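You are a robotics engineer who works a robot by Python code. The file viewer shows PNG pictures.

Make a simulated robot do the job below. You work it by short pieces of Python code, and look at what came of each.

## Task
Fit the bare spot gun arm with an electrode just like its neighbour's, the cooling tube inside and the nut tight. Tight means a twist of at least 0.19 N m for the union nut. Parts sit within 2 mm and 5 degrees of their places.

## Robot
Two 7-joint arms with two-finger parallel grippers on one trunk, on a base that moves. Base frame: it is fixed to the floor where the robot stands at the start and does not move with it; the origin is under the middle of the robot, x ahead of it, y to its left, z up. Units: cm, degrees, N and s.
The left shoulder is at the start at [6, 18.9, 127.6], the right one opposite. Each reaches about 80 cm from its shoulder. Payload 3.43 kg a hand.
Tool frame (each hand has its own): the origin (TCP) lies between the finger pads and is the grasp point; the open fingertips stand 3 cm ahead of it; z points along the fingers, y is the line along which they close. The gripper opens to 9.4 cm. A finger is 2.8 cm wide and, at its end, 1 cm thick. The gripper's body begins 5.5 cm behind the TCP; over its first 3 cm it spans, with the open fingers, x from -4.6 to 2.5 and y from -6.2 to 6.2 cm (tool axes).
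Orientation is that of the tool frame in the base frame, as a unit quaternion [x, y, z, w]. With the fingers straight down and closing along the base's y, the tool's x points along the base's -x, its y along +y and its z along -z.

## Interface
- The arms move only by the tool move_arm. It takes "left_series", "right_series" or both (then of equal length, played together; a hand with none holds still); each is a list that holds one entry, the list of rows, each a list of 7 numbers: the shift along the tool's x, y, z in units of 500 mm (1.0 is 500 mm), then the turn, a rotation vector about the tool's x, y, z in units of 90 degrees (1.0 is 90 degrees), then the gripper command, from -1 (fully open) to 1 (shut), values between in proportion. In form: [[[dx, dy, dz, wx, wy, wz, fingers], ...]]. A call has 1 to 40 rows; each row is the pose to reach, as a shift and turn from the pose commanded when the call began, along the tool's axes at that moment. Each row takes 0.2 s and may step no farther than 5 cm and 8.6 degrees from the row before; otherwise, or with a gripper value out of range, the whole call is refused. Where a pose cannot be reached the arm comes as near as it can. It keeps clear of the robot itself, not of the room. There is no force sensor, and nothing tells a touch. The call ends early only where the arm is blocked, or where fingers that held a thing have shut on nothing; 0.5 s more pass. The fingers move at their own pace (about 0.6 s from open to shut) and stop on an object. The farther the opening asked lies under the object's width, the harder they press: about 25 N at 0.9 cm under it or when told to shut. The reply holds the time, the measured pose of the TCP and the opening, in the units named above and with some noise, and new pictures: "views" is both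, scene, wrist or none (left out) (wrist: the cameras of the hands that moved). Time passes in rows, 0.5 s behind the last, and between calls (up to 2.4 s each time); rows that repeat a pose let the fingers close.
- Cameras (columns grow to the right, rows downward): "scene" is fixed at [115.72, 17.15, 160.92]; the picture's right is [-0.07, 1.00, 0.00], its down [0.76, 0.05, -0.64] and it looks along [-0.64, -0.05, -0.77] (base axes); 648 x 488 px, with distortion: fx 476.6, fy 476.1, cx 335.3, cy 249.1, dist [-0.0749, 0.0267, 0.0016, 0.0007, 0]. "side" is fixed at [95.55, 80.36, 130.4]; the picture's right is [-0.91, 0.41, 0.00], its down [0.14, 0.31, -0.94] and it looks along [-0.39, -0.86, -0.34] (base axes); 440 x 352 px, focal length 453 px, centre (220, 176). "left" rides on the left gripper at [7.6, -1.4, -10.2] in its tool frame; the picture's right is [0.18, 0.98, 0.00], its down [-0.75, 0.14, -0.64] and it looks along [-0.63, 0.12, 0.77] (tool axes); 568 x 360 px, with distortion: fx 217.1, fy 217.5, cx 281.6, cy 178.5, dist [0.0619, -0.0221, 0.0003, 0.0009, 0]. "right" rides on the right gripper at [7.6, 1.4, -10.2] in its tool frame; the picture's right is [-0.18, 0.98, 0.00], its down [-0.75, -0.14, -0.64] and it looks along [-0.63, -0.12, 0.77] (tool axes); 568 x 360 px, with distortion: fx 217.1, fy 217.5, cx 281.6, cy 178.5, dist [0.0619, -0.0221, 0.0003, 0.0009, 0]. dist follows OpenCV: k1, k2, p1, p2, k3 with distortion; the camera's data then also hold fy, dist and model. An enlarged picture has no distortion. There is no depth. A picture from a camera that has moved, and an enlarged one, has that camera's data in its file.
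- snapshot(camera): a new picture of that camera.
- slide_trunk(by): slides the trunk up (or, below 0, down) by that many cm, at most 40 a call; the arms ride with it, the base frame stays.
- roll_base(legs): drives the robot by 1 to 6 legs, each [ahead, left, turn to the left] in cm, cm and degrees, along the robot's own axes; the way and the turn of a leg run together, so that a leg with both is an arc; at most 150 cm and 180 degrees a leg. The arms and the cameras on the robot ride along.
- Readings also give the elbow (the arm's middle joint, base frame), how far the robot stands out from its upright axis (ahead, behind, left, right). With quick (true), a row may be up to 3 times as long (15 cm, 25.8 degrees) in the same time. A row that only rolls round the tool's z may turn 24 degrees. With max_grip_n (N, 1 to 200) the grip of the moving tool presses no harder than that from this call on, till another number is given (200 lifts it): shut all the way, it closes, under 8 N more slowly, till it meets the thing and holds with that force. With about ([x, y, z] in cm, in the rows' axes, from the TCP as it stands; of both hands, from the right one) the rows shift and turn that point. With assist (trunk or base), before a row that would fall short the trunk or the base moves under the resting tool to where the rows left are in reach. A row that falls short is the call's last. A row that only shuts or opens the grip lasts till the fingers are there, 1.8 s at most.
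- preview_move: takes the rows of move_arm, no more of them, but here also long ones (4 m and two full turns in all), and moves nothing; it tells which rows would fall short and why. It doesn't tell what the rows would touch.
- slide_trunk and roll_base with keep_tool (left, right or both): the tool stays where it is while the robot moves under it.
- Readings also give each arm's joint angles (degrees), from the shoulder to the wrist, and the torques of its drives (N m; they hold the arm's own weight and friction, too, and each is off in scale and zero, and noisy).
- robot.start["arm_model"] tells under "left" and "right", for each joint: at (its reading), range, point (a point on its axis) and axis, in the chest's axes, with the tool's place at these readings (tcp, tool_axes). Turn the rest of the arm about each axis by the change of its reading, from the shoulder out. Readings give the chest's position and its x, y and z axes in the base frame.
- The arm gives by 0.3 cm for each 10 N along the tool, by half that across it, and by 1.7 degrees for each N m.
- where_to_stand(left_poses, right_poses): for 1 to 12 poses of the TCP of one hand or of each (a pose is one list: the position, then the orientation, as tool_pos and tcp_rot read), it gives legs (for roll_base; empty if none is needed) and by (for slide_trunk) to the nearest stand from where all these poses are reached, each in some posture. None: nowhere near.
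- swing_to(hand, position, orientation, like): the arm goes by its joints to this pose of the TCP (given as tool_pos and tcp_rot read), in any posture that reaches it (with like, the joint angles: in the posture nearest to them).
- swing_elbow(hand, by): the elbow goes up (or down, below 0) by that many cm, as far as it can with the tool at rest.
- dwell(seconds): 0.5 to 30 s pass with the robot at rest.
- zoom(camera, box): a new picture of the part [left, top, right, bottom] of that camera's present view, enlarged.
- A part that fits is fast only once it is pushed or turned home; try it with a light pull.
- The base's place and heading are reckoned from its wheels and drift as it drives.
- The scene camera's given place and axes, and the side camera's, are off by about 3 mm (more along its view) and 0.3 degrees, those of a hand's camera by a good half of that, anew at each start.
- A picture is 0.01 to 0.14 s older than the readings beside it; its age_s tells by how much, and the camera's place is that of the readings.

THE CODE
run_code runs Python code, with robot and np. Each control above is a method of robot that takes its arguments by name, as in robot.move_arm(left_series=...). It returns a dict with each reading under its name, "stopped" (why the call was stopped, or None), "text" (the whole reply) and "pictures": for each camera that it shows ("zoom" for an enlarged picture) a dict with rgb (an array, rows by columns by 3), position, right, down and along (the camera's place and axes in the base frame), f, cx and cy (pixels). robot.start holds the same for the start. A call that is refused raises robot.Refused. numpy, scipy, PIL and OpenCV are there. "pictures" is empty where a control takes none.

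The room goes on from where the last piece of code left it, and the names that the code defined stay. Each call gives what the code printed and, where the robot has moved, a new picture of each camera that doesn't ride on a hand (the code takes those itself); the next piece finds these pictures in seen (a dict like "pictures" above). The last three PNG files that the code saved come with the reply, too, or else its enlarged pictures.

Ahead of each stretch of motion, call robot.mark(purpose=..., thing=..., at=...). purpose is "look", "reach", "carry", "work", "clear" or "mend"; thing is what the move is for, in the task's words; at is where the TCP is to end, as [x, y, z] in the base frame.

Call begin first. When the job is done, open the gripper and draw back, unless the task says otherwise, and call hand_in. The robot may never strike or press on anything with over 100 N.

Request:
begin()

```text
The code runs in /workdir/runs/start0.
t: 0.0
left_tool_pos: [45.89, 30.67, 111.95]
left_tcp_rot: [0.001, 1.0, -0.001, -0.002]
left_opening: 9.4
left_joint angles: [16.4, 32.7, 6.8, 100.3, 0.0, 40.1, -16.4]
left_joint torques: [0.09, -12.4, -8.19, -3.88, -0.01, 0.05, 0.03]
left_elbow: [26.74, 24.74, 151.0]
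right_tool_pos: [34.82, -4.43, 115.61]
right_tcp_rot: [-0.001, 1.0, 0.0, -0.001]
right_opening: 9.4
right_joint angles: [-26.7, 11.3, 14.9, 117.7, 0.0, 36.1, 26.7]
right_joint torques: [-0.36, -8.08, -7.71, -3.88, 0.16, 0.01, 0.08]
right_elbow: [17.62, -12.84, 156.03]
trunk travel left (down, up): [-84.8, 14.2]
robot x, y, heading: [0.08, -0.36, 0.0]
stands out: [51.0, 23.0, 36.9, 27.6]
chest position: [0.23, 0.19, 127.62]
chest axes: [[1.0, 0.0, -0.0015], [0.0, 1.0, -0.0007], [0.0015, 0.0007, 1.0]]
at 0 s; pictures: scene, side
```

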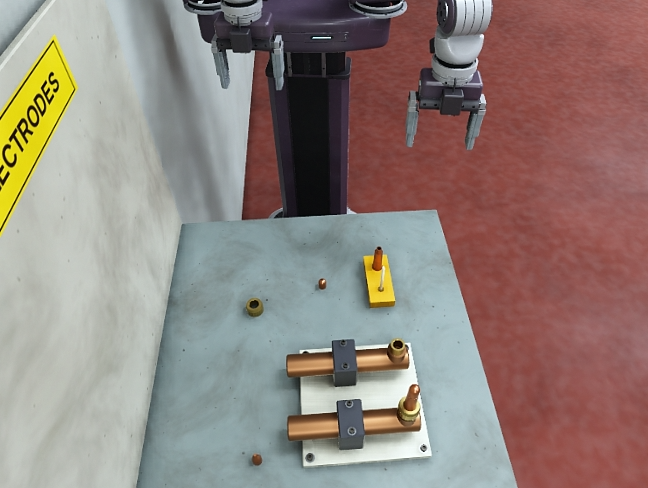

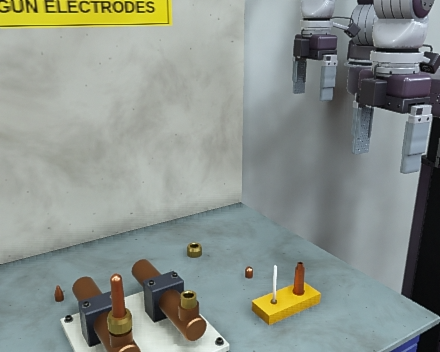

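```python
from PIL import Image
import json
print(robot.start.keys())
print(robot.start["arm_model"])
def save(p,name):
    Image.fromarray(p['rgb']).save(name)
Z={}
for name,cam,box in [('a','scene',[340,230,420,310]),('b','scene',[360,330,450,440]),('c','side',[80,250,230,352])]:
    r=robot.zoom(camera=cam,box=box)
    p=r['pictures']['zoom']; Z[name]=p
    print({k:(v if k!='rgb' else v.shape) for k,v in p.items()})
    save(p,name+'.png')
```

```text
dict_keys(['stopped', 'text', 't', 'left_tool_pos', 'left_tcp_rot', 'left_opening', 'left_joint angles', 'left_joint torques', 'left_elbow', 'right_tool_pos', 'right_tcp_rot', 'right_opening', 'right_joint angles', 'right_joint torques', 'right_elbow', 'trunk travel left (down, up)', 'robot x, y, heading', 'stands out', 'chest position', 'chest axes', 'pictures', 'arm_model'])
{'left': {'at': [16.44, 32.7, 6.79, 100.33, -0.03, 40.14, -16.41], 'range': [[-129.0, 129.0], [-18.0, 155.0], [-26.0, 95.0], [2.0, 147.0], [-164.0, 164.0], [-115.0, 55.0], [-172.0, 172.0]], 'point': [[5.82, 18.8, -9.94], [5.81, 18.79, 0.06], [14.02, 21.2, 13.44], [26.25, 24.81, 23.5], [34.15, 27.14, 19.14], [45.56, 30.51, 5.11], [45.57, 30.52, -1.89]], 'axis': [[-0.0015, -0.0007, 1.0], [-0.2829, 0.9591, 0.0003], [-0.2829, 0.9591, 0.0003], [-0.2829, 0.9591, 0.0003], [-0.6199, -0.1831, 0.763], [-0.2826, 0.9592, 0.0006], [-0.002, -0.0012, 1.0]], 'slides': [False, False, False, False, False, False, False], 'tcp': [45.6, 30.54, -15.39], 'tool_axes': [[-1.0, -0.0001, -0.002], [-0.0001, 1.0, 0.0012], [0.002, 0.0012, -1.0]]}, 'right': {'at': [-26.71, 11.25, 14.94, 117.69, -0.02, 36.09, 26.72], 'range': [[-129.0, 129.0], [-18.0, 155.0], [-26.0, 95.0], [2.0, 147.0], [-164.0, 164.0], [-115.0, 55.0], [-172.0, 172.0]], 'point': [[5.82, -18.97, -9.96], [5.81,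 -18.98, 0.04], [8.55, -17.6, 15.61], [17.57, -13.06, 28.34], [24.64, -9.5, 23.41], [34.35, -4.62, 8.57], [34.36, -4.61, 1.57]], 'axis': [[0.0015, 0.0007, -1.0], [-0.4495, 0.8933, 0.0], [-0.4495, 0.8933, 0.0], [-0.4495, 0.8933, 0.0], [0.5278, 0.2656, -0.8068], [-0.4497, 0.8932, -0.0002], [0.0021, 0.0008, -1.0]], 'slides': [False, False, False, False, False, False, False], 'tcp': [34.39, -4.6, -11.93], 'tool_axes': [[-1.0, -0.0001, -0.0021], [-0.0001, 1.0, 0.0008], [0.0021, 0.0008, -1.0]]}}
{'position': array([115.72,  17.15, 160.92]), 'right': array([-0.0715,  0.9974,  0.    ]), 'down': array([ 0.7643,  0.0548, -0.6425]), 'along': array([-0.6409, -0.046 , -0.7663]), 'f': 2893.9, 'cx': 51.8, 'cy': 116.2, 'age_s': 0.04, 'rgb': (488, 648, 3)}
{'position': array([115.72,  17.15, 160.92]), 'right': array([-0.0715,  0.9974,  0.    ]), 'down': array([ 0.7643,  0.0548, -0.6425]), 'along': array([-0.6409, -0.046 , -0.7663]), 'f': 2064.9, 'cx': 18.4, 'cy': -351.4, 'age_s': 0.04, 'rgb': (488, 648, 3)}
{'position': array([ 95.55,  80.36, 130.4 ]), 'right': array([-0.9122,  0.4098,  0.    ]), 'down': array([ 0.139 ,  0.3094, -0.9407]), 'along': array([-0.3855, -0.8581, -0.3392]), 'f': 1328.4, 'cx': 410.7, 'cy': -164.3, 'age_s': 0.026, 'rgb': (352, 440, 3)}
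at 0 s; pictures: a.png, b.png, c.png
```

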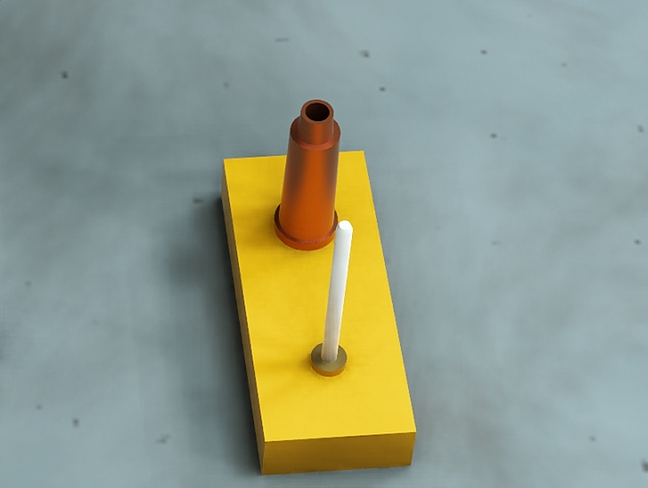

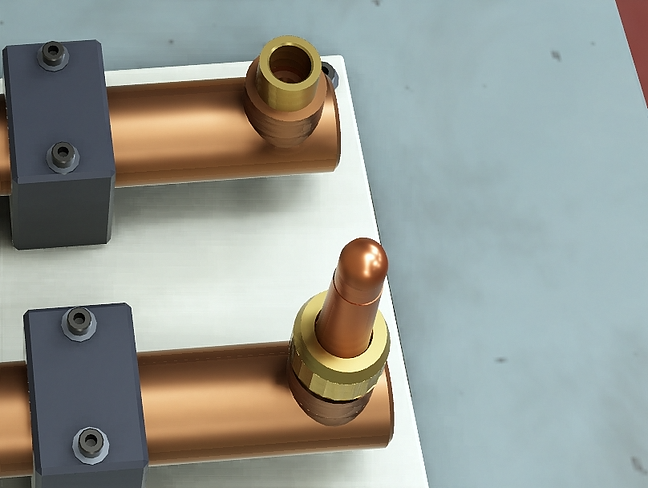

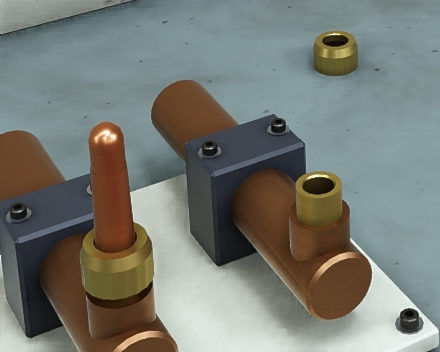

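```python
def zz(name,cam,box):
    r=robot.zoom(camera=cam,box=box)
    p=r['pictures']['zoom']; Z[name]=p
    print(name,p['f'],p['cx'],p['cy'],p['rgb'].shape)
    return p
def mont(names,out,scale=1):
    ims=[Z[n]['rgb'] for n in names]
    h=max(i.shape[0] for i in ims)
    im=np.concatenate([np.pad(i,((0,h-i.shape[0]),(0,0),(0,0))) for i in ims],1)
    I=Image.fromarray(im)
    if scale!=1: I=I.resize((int(I.width*scale),int(I.height*scale)),Image.LANCZOS)
    I.save(out)
zz('cap1','scene',[296,264,349,304]); zz('cap2','scene',[230,440,283,480]); 
mont(['cap1','cap2'],'a.png')
zz('cap1s','side',[224,252,274,292]); zz('cap2s','side',[34,274,84,314]); zz('mods','side',[80,268,160,332])
mont(['cap1s','cap2s','mods'],'b.png')
zz('racks','side',[240,252,330,324]);zz('nuts','side',[170,230,220,270]);zz('socks','side',[160,280,220,328])
mont(['racks','nuts','socks'],'c.png')
```

```text
cap1 5800.5 480.0 -181.9 (488, 648, 3)
cap2 5510.5 1250.8 -2232.9 (488, 648, 3)
cap1s 3985.1 -35.2 -668.8 (352, 440, 3)
cap2s 3985.1 1636.8 -862.4 (352, 440, 3)
mods 2490.7 770.0 -506.0 (352, 440, 3)
racks 2213.9 -97.8 -371.6 (352, 440, 3)
nuts 3985.1 440.0 -475.2 (352, 440, 3)
socks 3320.9 440.0 -762.7 (352, 440, 3)
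at 0 s; pictures: a.png, b.png, c.png
```

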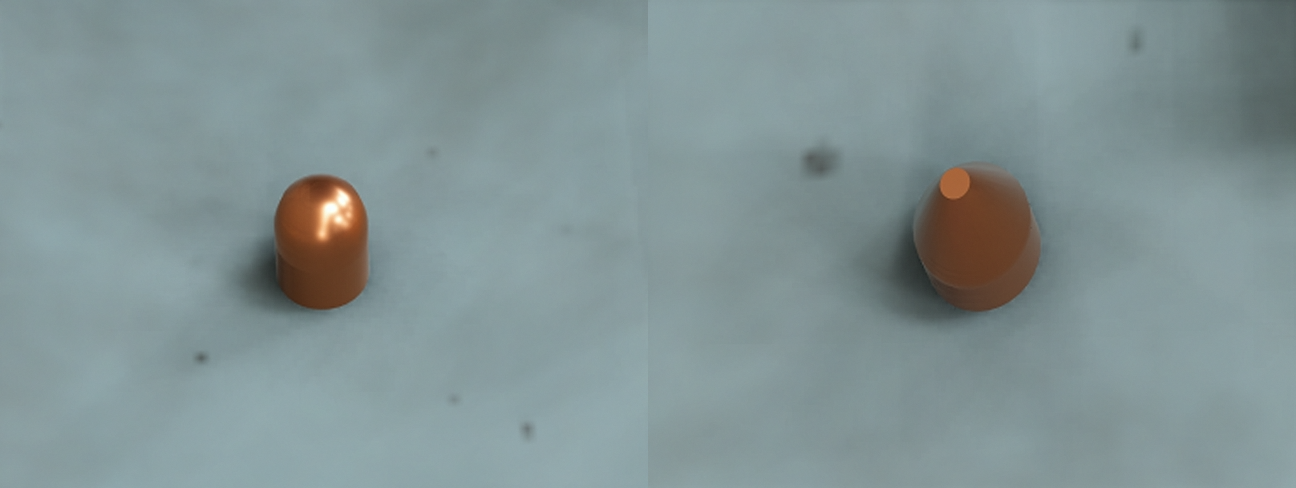

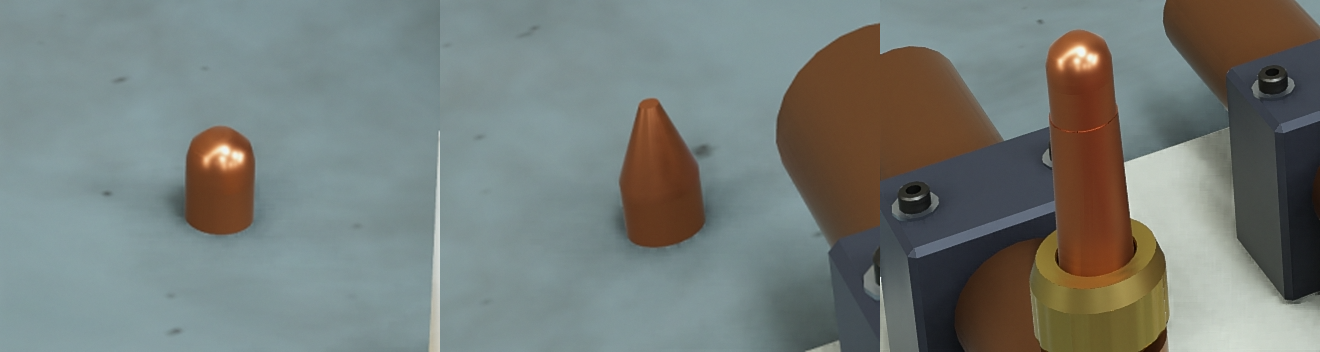

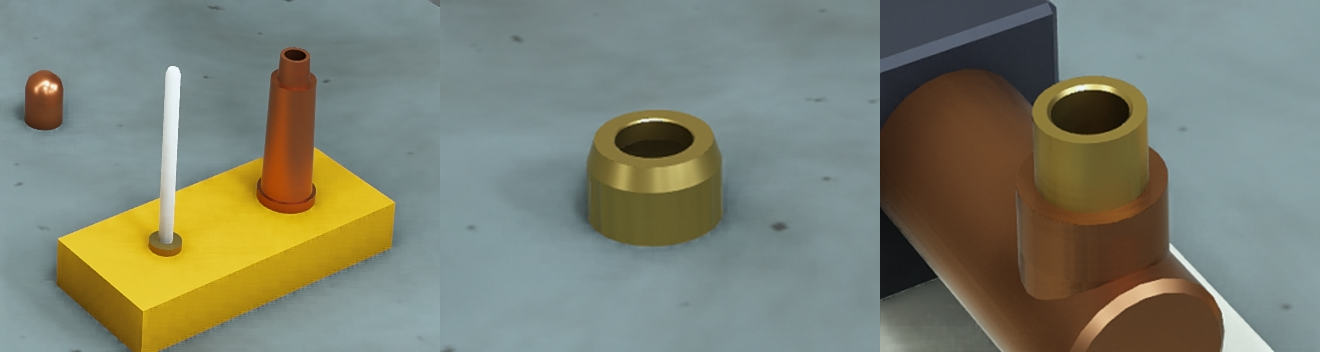

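```python
def ray(p,u,v):
    d=np.array(p['along'])+np.array(p['right'])*(u-p['cx'])/p['f']+np.array(p['down'])*(v-p['cy'])/p.get('fy',p['f'])
    return np.array(p['position'],float),d/np.linalg.norm(d)
def tri(*rays):
    A=np.zeros((3,3));b=np.zeros(3)
    for o,d in rays:
        M=np.eye(3)-np.outer(d,d);A+=M;b+=M@o
    x=np.linalg.solve(A,b)
    res=[np.linalg.norm((np.eye(3)-np.outer(d,d))@(x-o)) for o,d in rays]
    return x.round(2),np.round(res,2)
def proj(p,X):
    d=np.array(X,float)-np.array(p['position'])
    z=d@np.array(p['along'])
    return np.stack([p['cx']+p['f']*(d@np.array(p['right']))/z,p['cy']+p['f']*(d@np.array(p['down']))/z],-1)
def onz(r,z):
    o,d=r; return o+d*(z-o[2])/d[2]
print('shank top',tri(ray(Z['a'],317,111),ray(Z['racks'],295.5,54)))
print('tube top',tri(ray(Z['a'],345,227),ray(Z['racks'],173,70)))
print('tube collar top',tri(ray(Z['a'],329,356),ray(Z['racks'],166,241)))
print('sock top',tri(ray(Z['b'],290,63),ray(Z['socks'],1090-880,108)))
print('model top ctr',tri(ray(Z['b'],363,263),ray(Z['mods'],1079-880,62)))
print('cap dome ctr',tri(ray(Z['cap1'],321,222),ray(Z['cap1s'],220.5,161)))
print('rack corner',tri(ray(Z['a'],415,432),ray(Z['racks'],143,311)))
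print('rack corner',tri(ray(Z['a'],264,441),ray(Z['racks'],58,239)))
print('rack corner',tri(ray(Z['a'],364,151),ray(Z['racks'],395,203)))
print('rack corner bottom',tri(ray(Z['a'],262,474),ray(Z['racks'],58,284)))
zz('nut','scene',[228,287,281,327]);zz('sock','scene',[371,328,424,368]);mont(['nut','sock'],'a.png')
zz('shk','scene',[352,238,405,278]);zz('tub','scene',[355,259,408,299]);mont(['shk','tub'],'b.png')
zz('shks','side',[274,258,324,298]);zz('tubs','side',[248,262,303,306]);mont(['shks','tubs'],'c.png',1.5)
```

```text
shank top (array([53.55, 21.5 , 88.05]), array([0.29, 0.29]))
tube top (array([59.3 , 22.36, 89.29]), array([0.29, 0.29]))
tube collar top (array([59.25, 22.36, 82.2 ]), array([0.27, 0.27]))
sock top (array([76.02, 24.79, 89.86]), array([0.23, 0.23]))
model top ctr (array([86.85, 26.36, 96.4 ]), array([0.18, 0.18]))
cap dome ctr (array([57.92, 10.33, 81.4 ]), array([0.3, 0.3]))
rack corner (array([61.86, 25.21, 81.92]), array([0.29, 0.29]))
rack corner (array([62.57, 20.3 , 81.91]), array([0.28, 0.28]))
rack corner (array([50.08, 23.54, 81.95]), array([0.31, 0.31]))
rack corner bottom (array([62.56, 20.34, 79.97]), array([0.3, 0.3]))
nut 5750.0 1302.8 -458.0 (488, 648, 3)
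sock 5725.2 -426.5 -950.0 (488, 648, 3)
shk 5787.8 -201.1 135.4 (488, 648, 3)
tub 5800.5 -239.1 -121.0 (488, 648, 3)
shks 3985.1 -475.2 -721.6 (352, 440, 3)
tubs 3622.8 -224.0 -688.0 (352, 440, 3)
at 0 s; pictures: a.png, b.png, c.png
```

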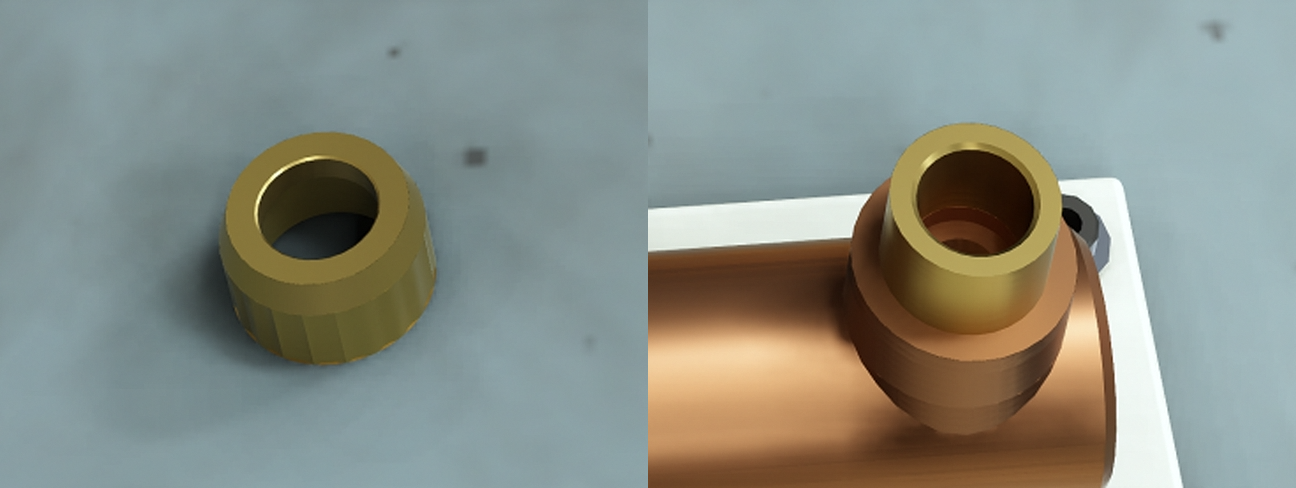

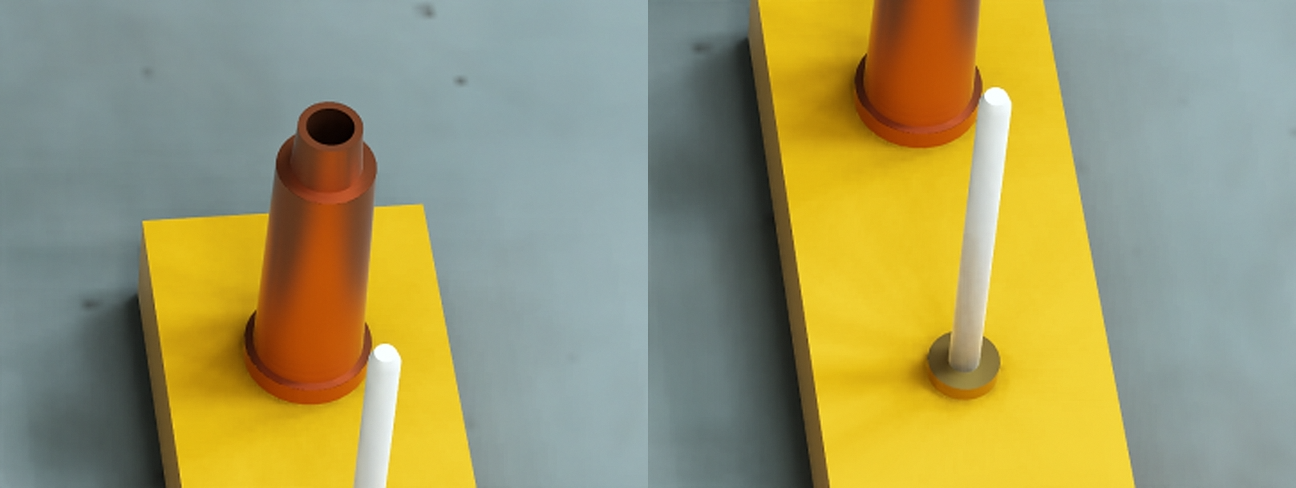

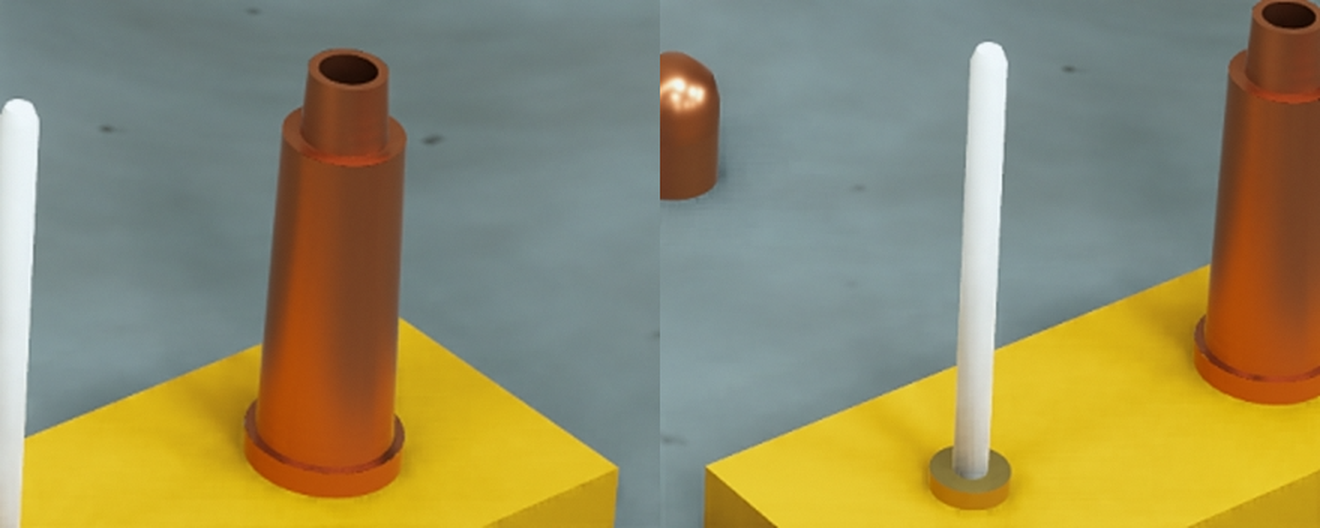

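```python
S0={}
for c in ['left','right','scene','side']:
    r=robot.snapshot(camera=c); p=r['pictures'][c]; S0[c]=p
    print(c,{k:(v if k!='rgb' else v.shape) for k,v in p.items()})
print(r['text'])
Image.fromarray(S0['left']['rgb']).resize((1136,720),Image.LANCZOS).save('a.png')
Image.fromarray(S0['right']['rgb']).resize((1136,720),Image.LANCZOS).save('b.png')
zz('lh','scene',[385,65,505,155]);zz('lhs','side',[320,80,440,180]);mont(['lh','lhs'],'c.png',1.3)
```

```text
left {'position': array([ 38.28,  29.19, 122.12]), 'right': array([-0.185 ,  0.9828, -0.0018]), 'down': array([0.7539, 0.1431, 0.6412]), 'along': array([ 0.6304,  0.1172, -0.7673]), 'f': 217.1, 'cx': 281.6, 'cy': 178.5, 'fy': 217.5, 'dist': array([ 0.0619, -0.0221,  0.0003,  0.0009,  0.    ]), 'model': 'radial', 'age_s': 0.042, 'rgb': (360, 568, 3)}
right {'position': array([ 27.06,  -3.01, 125.87]), 'right': array([ 1.850e-01,  9.827e-01, -9.000e-04]), 'down': array([ 0.7545, -0.1414,  0.6409]), 'along': array([ 0.6297, -0.1192, -0.7677]), 'f': 217.1, 'cx': 281.6, 'cy': 178.5, 'fy': 217.5, 'dist': array([ 0.0619, -0.0221,  0.0003,  0.0009,  0.    ]), 'model': 'radial', 'age_s': 0.052, 'rgb': (360, 568, 3)}
scene {'position': array([115.72,  17.15, 160.92]), 'right': array([-0.0715,  0.9974,  0.    ]), 'down': array([ 0.7643,  0.0548, -0.6425]), 'along': array([-0.6409, -0.046 , -0.7663]), 'f': 476.6, 'cx': 335.3, 'cy': 249.1, 'fy': 476.1, 'dist': array([-0.0749,  0.0267,  0.0016,  0.0007,  0.    ]), 'model': 'radial', 'age_s': 0.04, 'rgb': (488, 648, 3)}
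side {'position': array([ 95.55,  80.36, 130.4 ]), 'right': array([-0.9122,  0.4098,  0.    ]), 'down': array([ 0.139 ,  0.3094, -0.9407]), 'along': array([-0.3855, -0.8581, -0.3392]), 'f': 452.9, 'cx': 220.0, 'cy': 176.0, 'age_s': 0.026, 'rgb': (352, 440, 3)}
taken
lh 2481.2 -256.6 980.2 (488, 648, 3)
lhs 1594.0 -334.4 337.9 (352, 440, 3)
at 0 s; pictures: a.png, b.png, c.png
```

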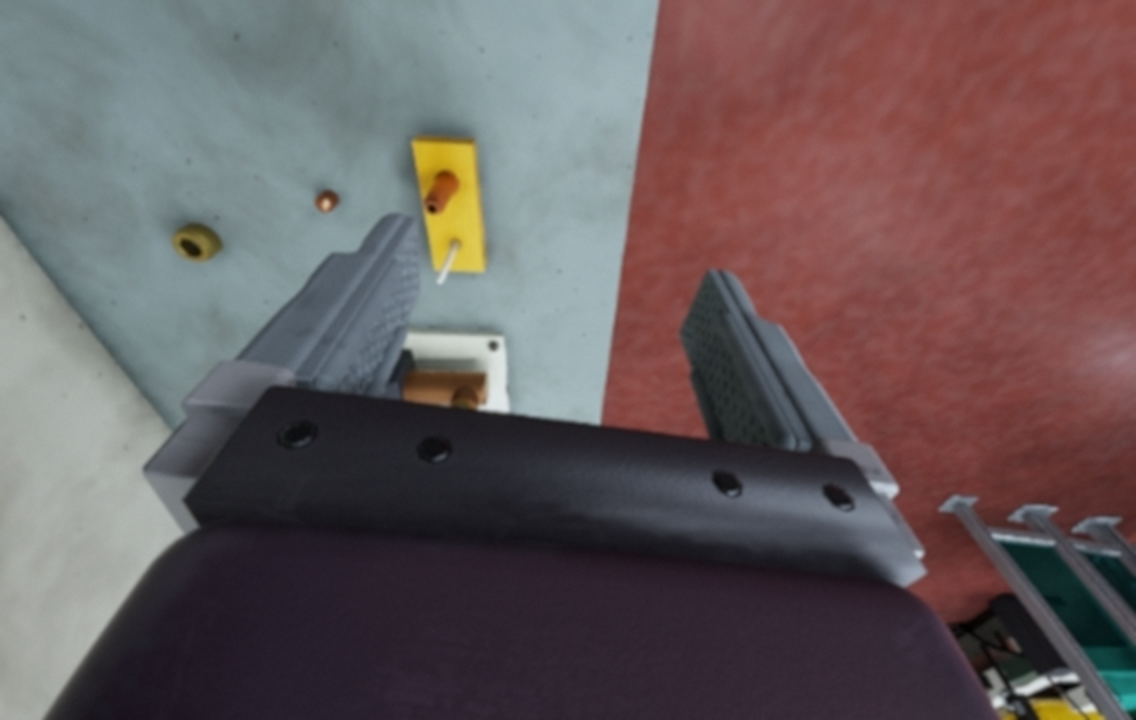

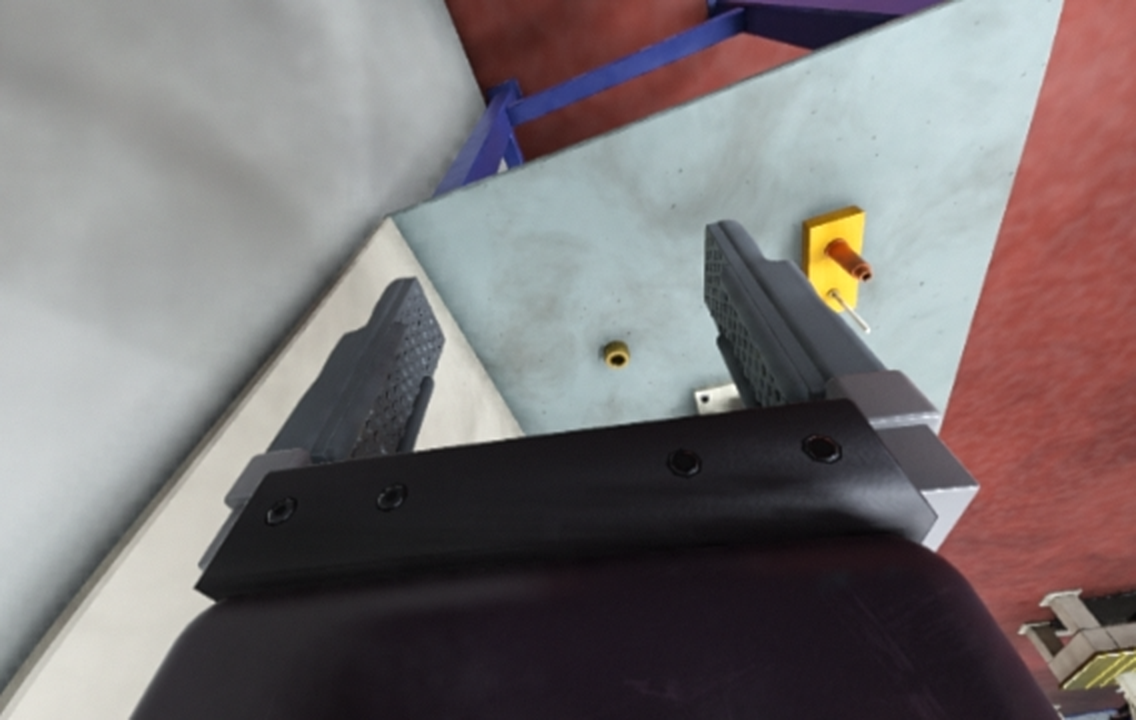

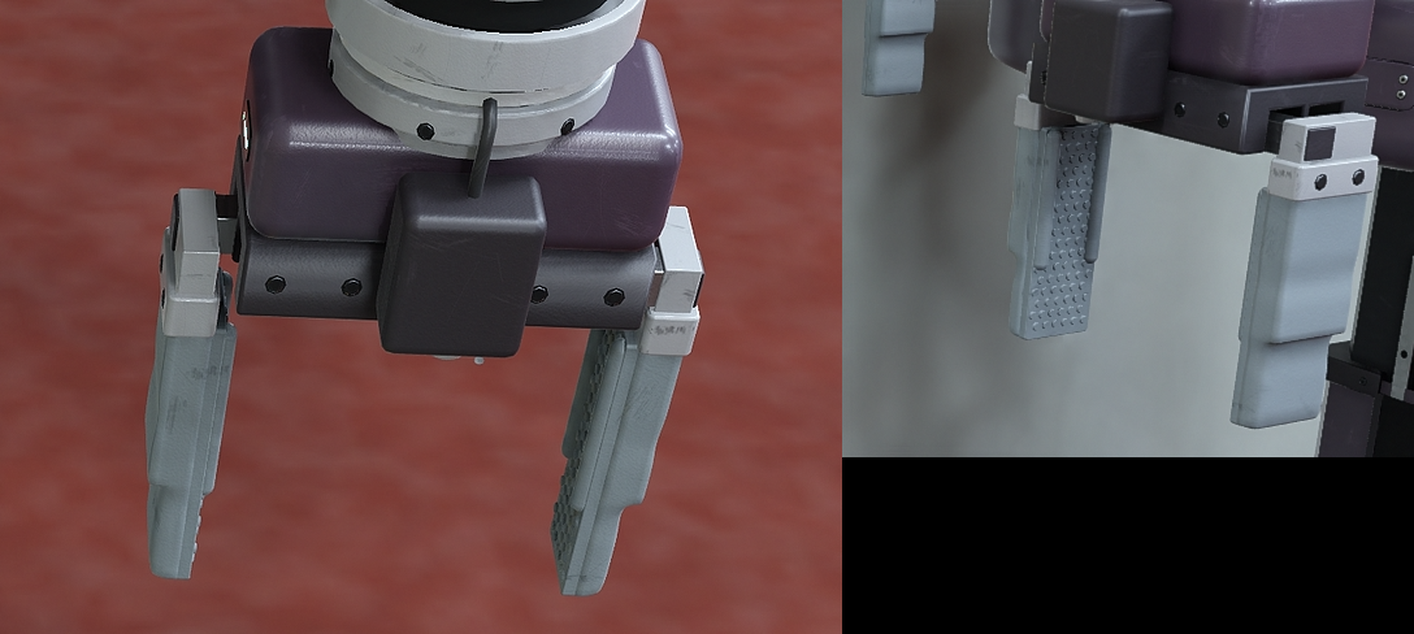

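```python
zz('L0rack','left',[165,62,285,148]);zz('L0nut','left',[70,70,185,150]);mont(['L0rack','L0nut'],'a.png',1.3)
zz('R0rack','right',[360,95,480,175]);zz('R0nut','right',[285,155,380,215]);mont(['R0rack','R0nut'],'b.png',1.3)
zz('plate','scene',[280,330,440,475]);zz('plates','side',[50,250,240,352]);mont(['plate','plates'],'c.png',1.3)
```

```text
L0rack 917.5 519.4 484.0 (357, 568, 3)
L0nut 987.7 964.0 482.5 (357, 568, 3)
R0rack 985.7 -325.5 372.8 (357, 568, 3)
R0nut 1297.3 -16.5 139.8 (357, 568, 3)
plate 1561.4 241.6 -265.8 (488, 648, 3)
plates 1048.7 393.7 -55.6 (352, 440, 3)
at 0 s; pictures: a.png, b.png, c.png
```

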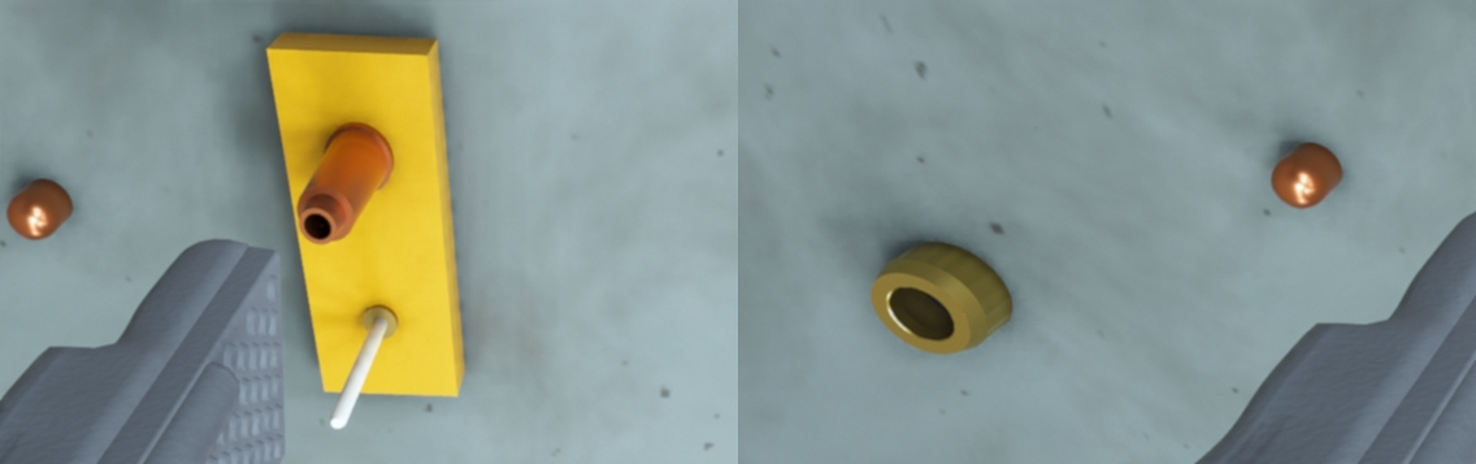

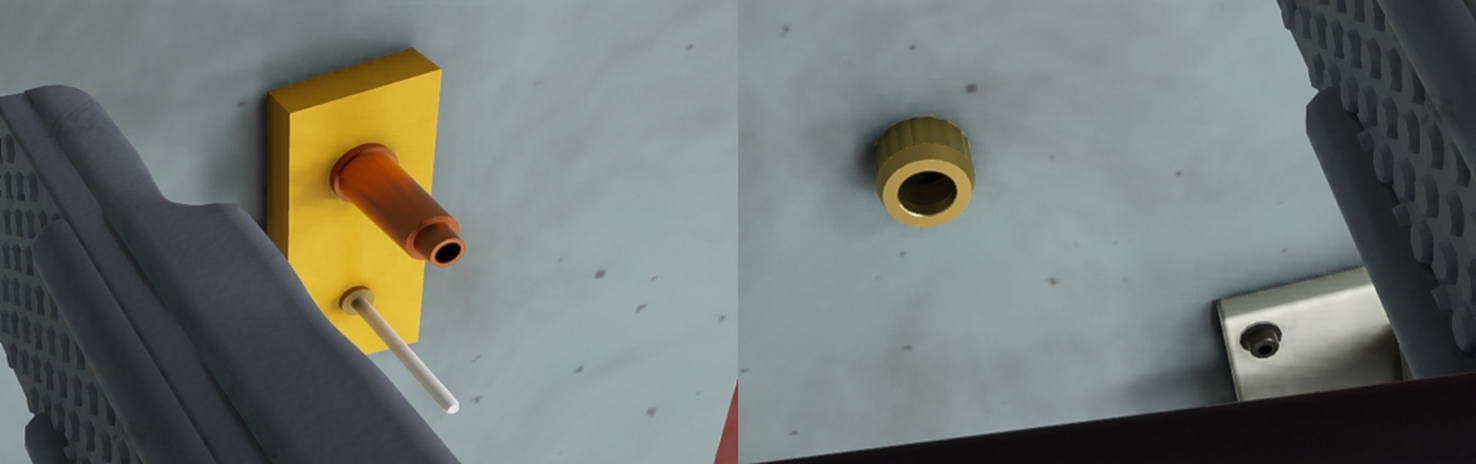

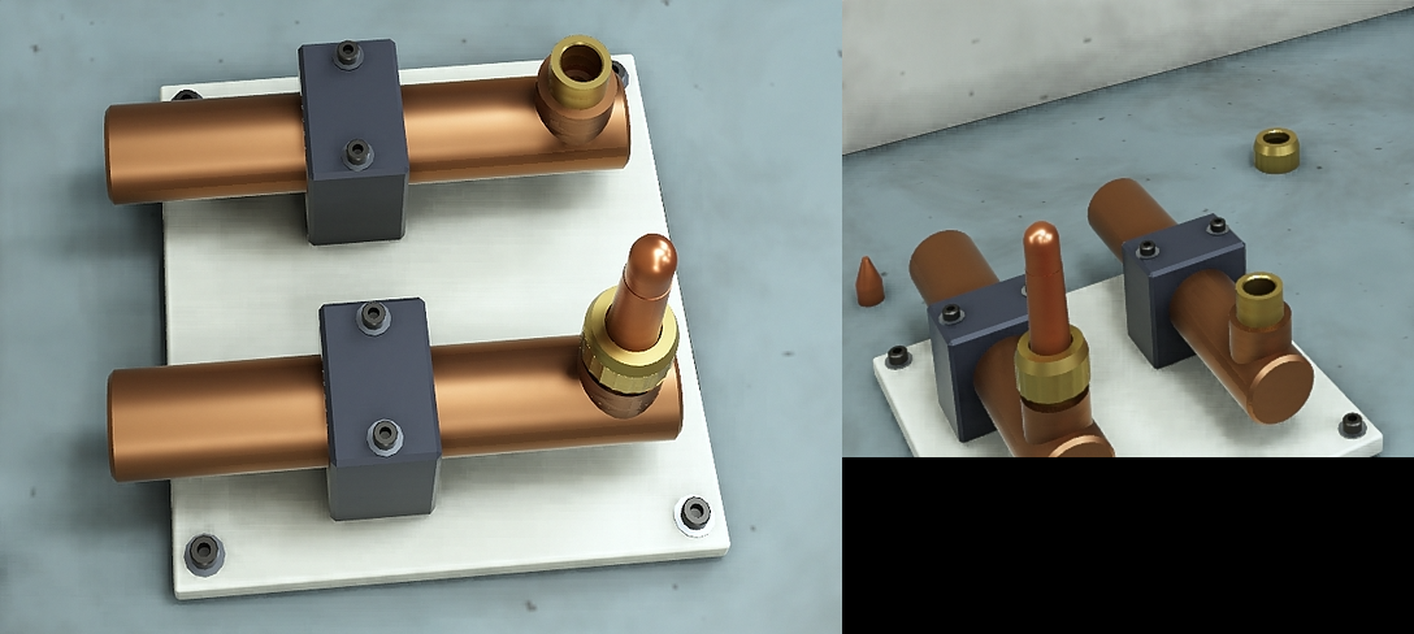

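```python
from scipy.spatial.transform import Rotation as Rot, Slerp
from scipy.optimize import least_squares
for i in range(3):
    r=robot.snapshot(camera='left'); print(r.keys(), r['pictures']['left']['position'],r['pictures']['left']['along'])
CAM={}  # picture name -> (camera, pose id)
for n in ['a','b','cap1','cap2','nut','sock','shk','tub','lh','plate']: CAM[n]=('scene',None)
for n in ['c','cap1s','cap2s','mods','racks','nuts','socks','shks','tubs','lhs','plates']: CAM[n]=('side',None)
for n in ['L0rack','L0nut']: CAM[n]=('left','L0')
for n in ['R0rack','R0nut']: CAM[n]=('right','R0')
OBS=[]
def ob(pt,pic,u,v,s=1,off=0):
    OBS.append((pt,pic,(u+0.5)/s-0.5-off,(v+0.5)/s-0.5))
ob('shank','shk',330,126);ob('shank','shks',348.5,69,1.5);ob('shank','L0rack',317.5,226,1.3);ob('shank','R0rack',448,252.5,1.3)
ob('tube','tub',994,96,1,648);ob('tube','tubs',988.5,47,1.5,440);ob('tube','L0rack',337,424.5,1.3);ob('tube','R0rack',453.5,408.5,1.3)
ob('collar','tub',964.5,360.5,1,648);ob('collar','tubs',970.5,470,1.5,440);ob('collar','L0rack',379.5,323,1.3);ob('collar','R0rack',358,301,1.3)
ob('rFL','a',415,432);ob('rFL','racks',143,311);ob('rFL','L0rack',457.5,396,1.3);ob('rFL','R0rack',418.5,340.5,1.3)
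ob('rFR','a',264,441);ob('rFR','tubs',705.5,466.5,1.5,440);ob('rFR','L0rack',324.5,391,1.3)
ob('rBL','shk',423,204.5);ob('rBL','shks',618,467,1.5);ob('rBL','L0rack',427,55,1.3);ob('rBL','R0rack',441.5,69,1.3)
ob('rBR','shk',142.5,221);ob('rBR','L0rack',267.5,49,1.3);ob('rBR','R0rack',289.5,112.5,1.3)
ob('nut','nut',317,207);ob('nut','nuts',654,138,1,440);ob('nut','L0nut',920,313.5,1.3,568);ob('nut','R0nut',927,193.5,1.3,568)
ob('cap','cap1',321,222);ob('cap','cap1s',220.5,161);ob('cap','L0nut',1301,181,1.3,568)
ob('sock','sock',975,199,1,648);ob('sock','socks',1090,108,1,880)
ob('model','b',363,263);ob('model','mods',1079,62,1,880)
ob('cap2','cap2',954.5,183,1,648);ob('cap2','cap2s',649.5,103,1,440)
ob('spot1','nut',475,157);ob('spot1','nuts',826,179,1,440);ob('spot1','L0nut',996,228,1.3,568);ob('spot1','R0nut',971,88.5,1.3,568)
ob('bolt1','b',52,50);ob('bolt1','c',278,123);ob('bolt2','b',63,152);ob('bolt2','mods',1272,73,1,880)
ob('bolt4','b',90,439);ob('bolt4','mods',913,191,1,880)
# left hand landmarks (tool frame known): finger tip
TOOLPTS={}
def corr(p,c,pc=None):
    R=np.stack([p['right'],p['down'],p['along']],1)
    U,_,Vt=np.linalg.svd(R);R=U@Vt
    o=np.array(p['position'],float)+R@c[:3]
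    R=R@Rot.from_rotvec(np.radians(c[3:6])).as_matrix()
    if pc is not None:
        o=o+pc[:3]; R=Rot.from_rotvec(np.radians(pc[3:])).as_matrix()@R
    q=dict(p);q.update(position=o,right=R[:,0],down=R[:,1],along=R[:,2]);return q
SIG={'scene':[.3,.3,.5,.3,.3,.3],'side':[.3,.3,.5,.3,.3,.3],'left':[.17,.17,.25,.17,.17,.17],'right':[.17,.17,.25,.17,.17,.17]}
EXTRA=[]
def bundle(verbose=True):
    global CC,PC,PT
    cams=list(SIG);poses=sorted({CAM[o[1]][1] for o in OBS if CAM[o[1]][1]});pts=sorted({o[0] for o in OBS})
    x0=[np.zeros(6*len(cams)+6*len(poses))]
    for n in pts:
        x0.append(tri(*[ray(Z[o[1]],o[2],o[3]) for o in OBS if o[0]==n])[0])
    x0=np.concatenate(x0)
    def un(x):
        cc={c:x[6*i:6*i+6] for i,c in enumerate(cams)};k=6*len(cams)
        pc={c:x[k+6*i:k+6*i+6] for i,c in enumerate(poses)};k+=6*len(poses)
        pt={c:x[k+3*i:k+3*i+3] for i,c in enumerate(pts)}
        return cc,pc,pt
    def f(x):
        cc,pc,pt=un(x);r=[]
        cache={}
        for n,pic,u,v in OBS:
            if pic not in cache: cache[pic]=corr(Z[pic],cc[CAM[pic][0]],pc.get(CAM[pic][1]))
            r+=list((proj(cache[pic],pt[n])-[u,v])/1.0)
        for c in cams:r+=list(cc[c]/SIG[c])
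        for c in poses:r+=list(pc[c]/[.04,.04,.04,.1,.1,.1])
        for e in EXTRA: r+=list(e(cc,pc,pt))
        return np.array(r)
    s=least_squares(f,x0,loss='soft_l1',f_scale=2)
    CC,PC,PT=un(s.x)
    cov=np.linalg.inv(s.jac.T@s.jac);_,_,sd=un(np.sqrt(np.diag(cov)))
    if verbose:
        for c in CC:print(c,CC[c].round(2))
        for c in PC:print(c,PC[c].round(2))
        for c in PT:print(c,PT[c].round(2),sd[c].round(2))
        rr=s.fun[:2*len(OBS)].reshape(-1,2)
        print('rms',rr.std(),[(o[0],o[1],e.round(1)) for o,e in zip(OBS,rr) if np.linalg.norm(e)>2])
EXTRA.append(lambda cc,pc,pt:[(pt['rFL'][2]-pt['rFR'][2])/.02,(pt['rFL'][2]-pt['rBL'][2])/.02,(pt['rFL'][2]-pt['rBR'][2])/.02,(pt['bolt1'][2]-pt['bolt4'][2])/.02,(pt['bolt1'][2]-pt['bolt2'][2])/.02])
bundle()
def cp(n): return corr(Z[n],CC[CAM[n][0]],PC.get(CAM[n][1]))
```

```text
dict_keys(['stopped', 'text', 'taken', 'pictures']) [ 38.28  29.19 122.12] [ 0.6304  0.1172 -0.7673]
dict_keys(['stopped', 'text', 'taken', 'pictures']) [ 38.28  29.19 122.12] [ 0.6304  0.1172 -0.7673]
dict_keys(['stopped', 'text', 'taken', 'pictures']) [ 38.28  29.19 122.12] [ 0.6304  0.1172 -0.7673]
scene [ 0.15 -0.11 -0.34  0.22 -0.2   0.12]
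side [ 0.12 -0.08  0.04 -0.1  -0.15  0.11]
left [-0.03  0.08  0.01 -0.03 -0.05  0.02]
right [-0.04 -0.09  0.19  0.11 -0.05  0.08]
L0 [ 0.   -0.    0.   -0.01 -0.01 -0.02]
R0 [-0.   -0.   -0.01  0.01  0.04 -0.03]
bolt1 [75.03 15.41 88.12] [0.19 0.15 0.21]
bolt2 [79.4  16.08 88.13] [0.2  0.15 0.21]
bolt4 [90.26 17.67 88.12] [0.22 0.16 0.21]
cap [57.7  10.06 81.34] [0.17 0.15 0.24]
cap2 [93.61  2.52 82.95] [0.25 0.18 0.24]
collar [59.08 22.16 82.19] [0.17 0.15 0.23]
model [86.76 26.28 96.44] [0.21 0.15 0.18]
nut [64.5  -2.99 82.01] [0.19 0.17 0.24]
rBL [49.84 23.31 81.92] [0.16 0.15 0.23]
rBR [50.56 18.37 81.91] [0.16 0.15 0.23]
rFL [61.7  25.05 81.91] [0.17 0.15 0.23]
rFR [62.42 20.1  81.91] [0.17 0.15 0.23]
shank [53.35 21.31 88.02] [0.16 0.14 0.21]
sock [75.91 24.66 89.88] [0.18 0.15 0.2 ]
spot1 [61.92 -1.02 80.02] [0.18 0.17 0.25]
tube [59.08 22.14 89.34] [0.16 0.14 0.2 ]
rms 6.277362820526175 [('spot1', 'nut', array([ 0.1, -4. ])), ('spot1', 'nuts', array([-45.3,  42.2]))]
at 0 s; pictures: none, as the robot has not moved
```

```python
OBS[:]=[o for o in OBS if not(o[0]=='spot1' and o[1]=='nuts')]
bundle()
def wid(pic,X,px):
    p=cp(pic);return px*((np.array(X)-p['position'])@p['along'])/p['f']
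def zat(pic,xy,u,v):
    o,d=ray(cp(pic),u,v);t=((np.array(xy[:2])-o[:2])@d[:2])/(d[:2]@d[:2]);return (o+t*d)
print('tube dia',wid('tubs',PT['tube'],37/1.5),wid('tub',PT['tube'],32),'collar',wid('tub',PT['collar'],72))
print('shank top od',wid('shk',PT['shank'],65),'id',wid('shk',PT['shank'],49),'shoulder',wid('shk',PT['shank']-[0,0,1],101),'base',wid('shk',PT['shank']-[0,0,6],111),'flange',wid('shk',PT['shank']-[0,0,6],128))
print('shoulder z',zat('shks',PT['shank'],344/1.5,137/1.5),'flange top',zat('shks',PT['shank'],325/1.5,436/1.5),'flange bot',zat('shks',PT['shank'],324/1.5,458/1.5))
print('sock od',wid('sock',PT['sock'],173),'id',wid('sock',PT['sock'],118),'chamfer',wid('sock',PT['sock'],132))
print('sock base z',zat('socks',PT['sock'],1092-880,182))
print('nut od',wid('nut',PT['nut']-[0,0,1],208),wid('nuts',PT['nut']-[0,0,1],135),'id',wid('nut',PT['nut'],120),'top',wid('nut',PT['nut'],184), 'bottom',zat('nuts',PT['nut'],655-440,213))
print('cap od',wid('cap1',PT['cap'],94),'bottom',zat('cap1s',PT['cap'],219,216))
print('model nut top',zat('mods',PT['model'],1097-880,250),'cap seam',zat('mods',PT['model'],1083-880,114), 'nut bottom',zat('c',PT['model'],118,276))
print('model nut top',zat('b',PT['model'],345,330))
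print('sock floor far edge',onz(ray(cp('sock'),966-648,222),88),onz(ray(cp('sock'),966-648,240),88))
zz('sockin','scene',[385,335,412,355]);mont(['sockin'],'a.png',1.5)
```

```text
scene [ 0.08 -0.13 -0.31  0.24 -0.15  0.08]
side [ 0.1  -0.02  0.   -0.01 -0.12  0.13]
left [-0.03  0.07 -0.02 -0.06 -0.02  0.  ]
right [-0.01 -0.08  0.17  0.1  -0.03  0.08]
L0 [ 0.   -0.    0.   -0.   -0.02 -0.01]
R0 [-0.   -0.   -0.01  0.01  0.03 -0.03]
bolt1 [75.01 15.43 88.19] [0.19 0.15 0.21]
bolt2 [79.37 16.1  88.2 ] [0.2  0.15 0.21]
bolt4 [90.23 17.69 88.19] [0.22 0.16 0.21]
cap [57.69 10.1  81.43] [0.17 0.15 0.23]
cap2 [93.58  2.57 83.06] [0.24 0.17 0.23]
collar [59.07 22.18 82.27] [0.16 0.15 0.22]
model [86.74 26.28 96.48] [0.21 0.15 0.18]
nut [64.49 -2.94 82.1 ] [0.18 0.17 0.24]
rBL [49.83 23.34 81.99] [0.16 0.15 0.23]
rBR [50.55 18.4  81.99] [0.16 0.15 0.23]
rFL [61.68 25.07 81.99] [0.17 0.15 0.23]
rFR [62.4  20.13 81.98] [0.17 0.15 0.23]
shank [53.33 21.33 88.09] [0.16 0.14 0.21]
sock [75.88 24.68 89.93] [0.18 0.15 0.2 ]
spot1 [61.95 -0.97 80.03] [0.18 0.17 0.25]
tube [59.06 22.16 89.41] [0.16 0.14 0.2 ]
rms 0.37368360369335796 []
tube dia 0.5303758474319996 0.5028543380017199 collar 1.1990487656223063
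shank top od 1.0768764062892053 id 0.8117991370487856 shoulder 1.6866256358113951 base 1.9268418613456029 flange 2.221943768038173
shoulder z [53.32819188 21.33236148 87.0196315 ] flange top [53.32146532 21.33716059 82.24316176] flange bot [53.3165316  21.34068206 81.88493674]
sock od 2.411339946235855 id 1.6447289806695429 chamfer 1.8398663173591496
sock base z [75.87770044 24.67745434 88.11546411]
nut od 3.444503933690404 3.393832949982308 id 1.9712776016653288 top 3.0226256558868374 bottom [64.50885314 -2.94327925 79.96992203]
cap od 1.5997529423001187 bottom [57.69749892 10.09362577 79.97700623]
model nut top [86.72268461 26.28585105 90.95722149] cap seam [86.75361795 26.28086746 94.99400673] nut bottom [86.77880549 26.27683635 88.83778252]
model nut top [86.75780016 26.34651814 90.93572945]
sock floor far edge [75.17547998 24.74649718 88.        ] [75.46261823 24.74316955 88.        ]
sockin 6960.6 -602.5 -1163.3 (488, 648, 3)
at 0 s; pictures: a.png
```

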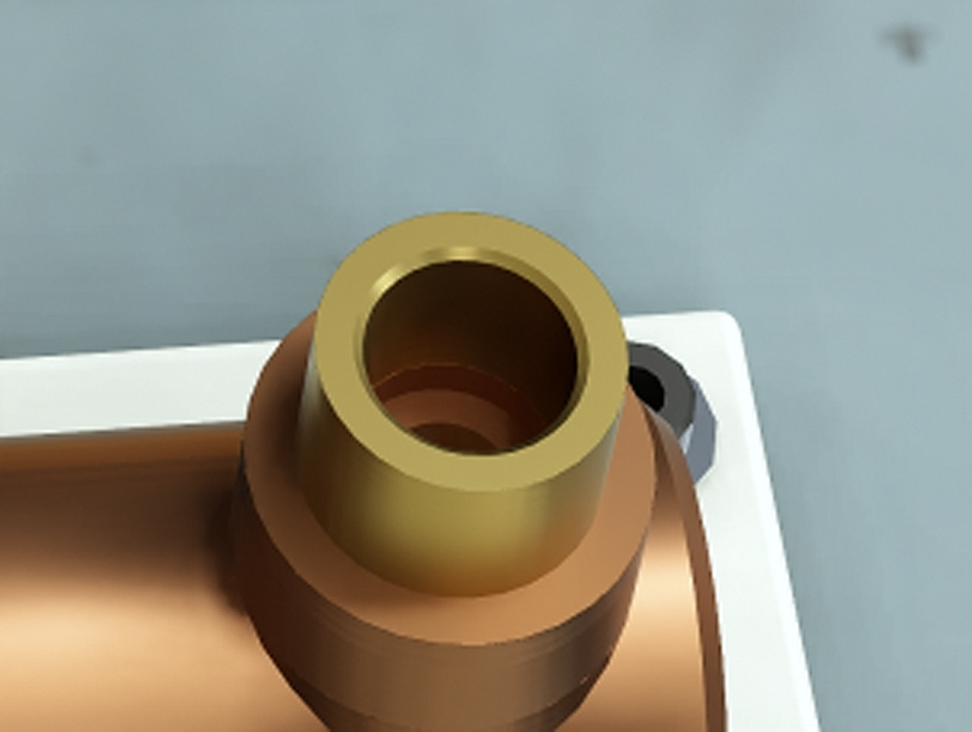

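```python
zz('front','scene',[150,120,470,260]);CAM['front']=('scene',None)
zz('R0base','right',[170,0,480,130])
mont(['front','R0base'],'a.png',1.2)
Q=[0,1,0,0]
poses=[[59.06,22.16,89]+Q,[53.3,21.3,86]+Q,[64.5,-2.9,83.3]+Q,[57.7,10.1,83.3]+Q,[75.9,24.7,92]+Q,[75.9,24.7,106]+Q]
print(robot.where_to_stand(left_poses=poses)['text'])
print(robot.where_to_stand(right_poses=poses)['text'])
import cv2
def rayd(p,u,v):
    K=np.array([[p['f'],0,p['cx']],[0,p.get('fy',p['f']),p['cy']],[0,0,1]])
    x,y=cv2.undistortPoints(np.array([[[u,v]]],float),K,np.array(p.get('dist',np.zeros(5))))[0,0]
    d=p['along']+x*p['right']+y*p['down'];return np.array(p['position']),d/np.linalg.norm(d)
for uv in [(182,224),(437,210),(137,487),(517,487)]:print(onz(rayd(S0['scene'],*uv),80))
for uv in [(243,218),(252,70),(270,216),(356,212)]:print(onz(rayd(S0['scene'],*uv),0))
zz('rob','scene',[150,0,500,230]);mont(['rob'],'b.png',1.5)
```

```text
front 950.3 376.2 364.2 (488, 648, 3)
R0base 409.8 207.3 334.4 (357, 568, 3)
legs: [[7.5, 7.5, 0.0], [0.0, 0.0, -60.0]]
by: 0.0
legs: [[15.0, 0.0, 0.0], [0.0, 0.0, 90.0]]
by: 0.0
[ 42.93123238 -24.03113104  80.        ]
[34.11801147 35.65248511 80.        ]
[ 99.59739416 -15.69257063  80.        ]
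[95.17874522 44.60128989 80.        ]
[-34.76052409 -36.9572413    0.        ]
[-168.43469967  -58.1596561     0.        ]
[-36.91505847 -24.5104336    0.        ]
[-42.37701011  15.59375465   0.        ]
rob 856.3 343.7 479.8 (488, 648, 3)
at 0 s; pictures: scene, side, a.png, b.png
```

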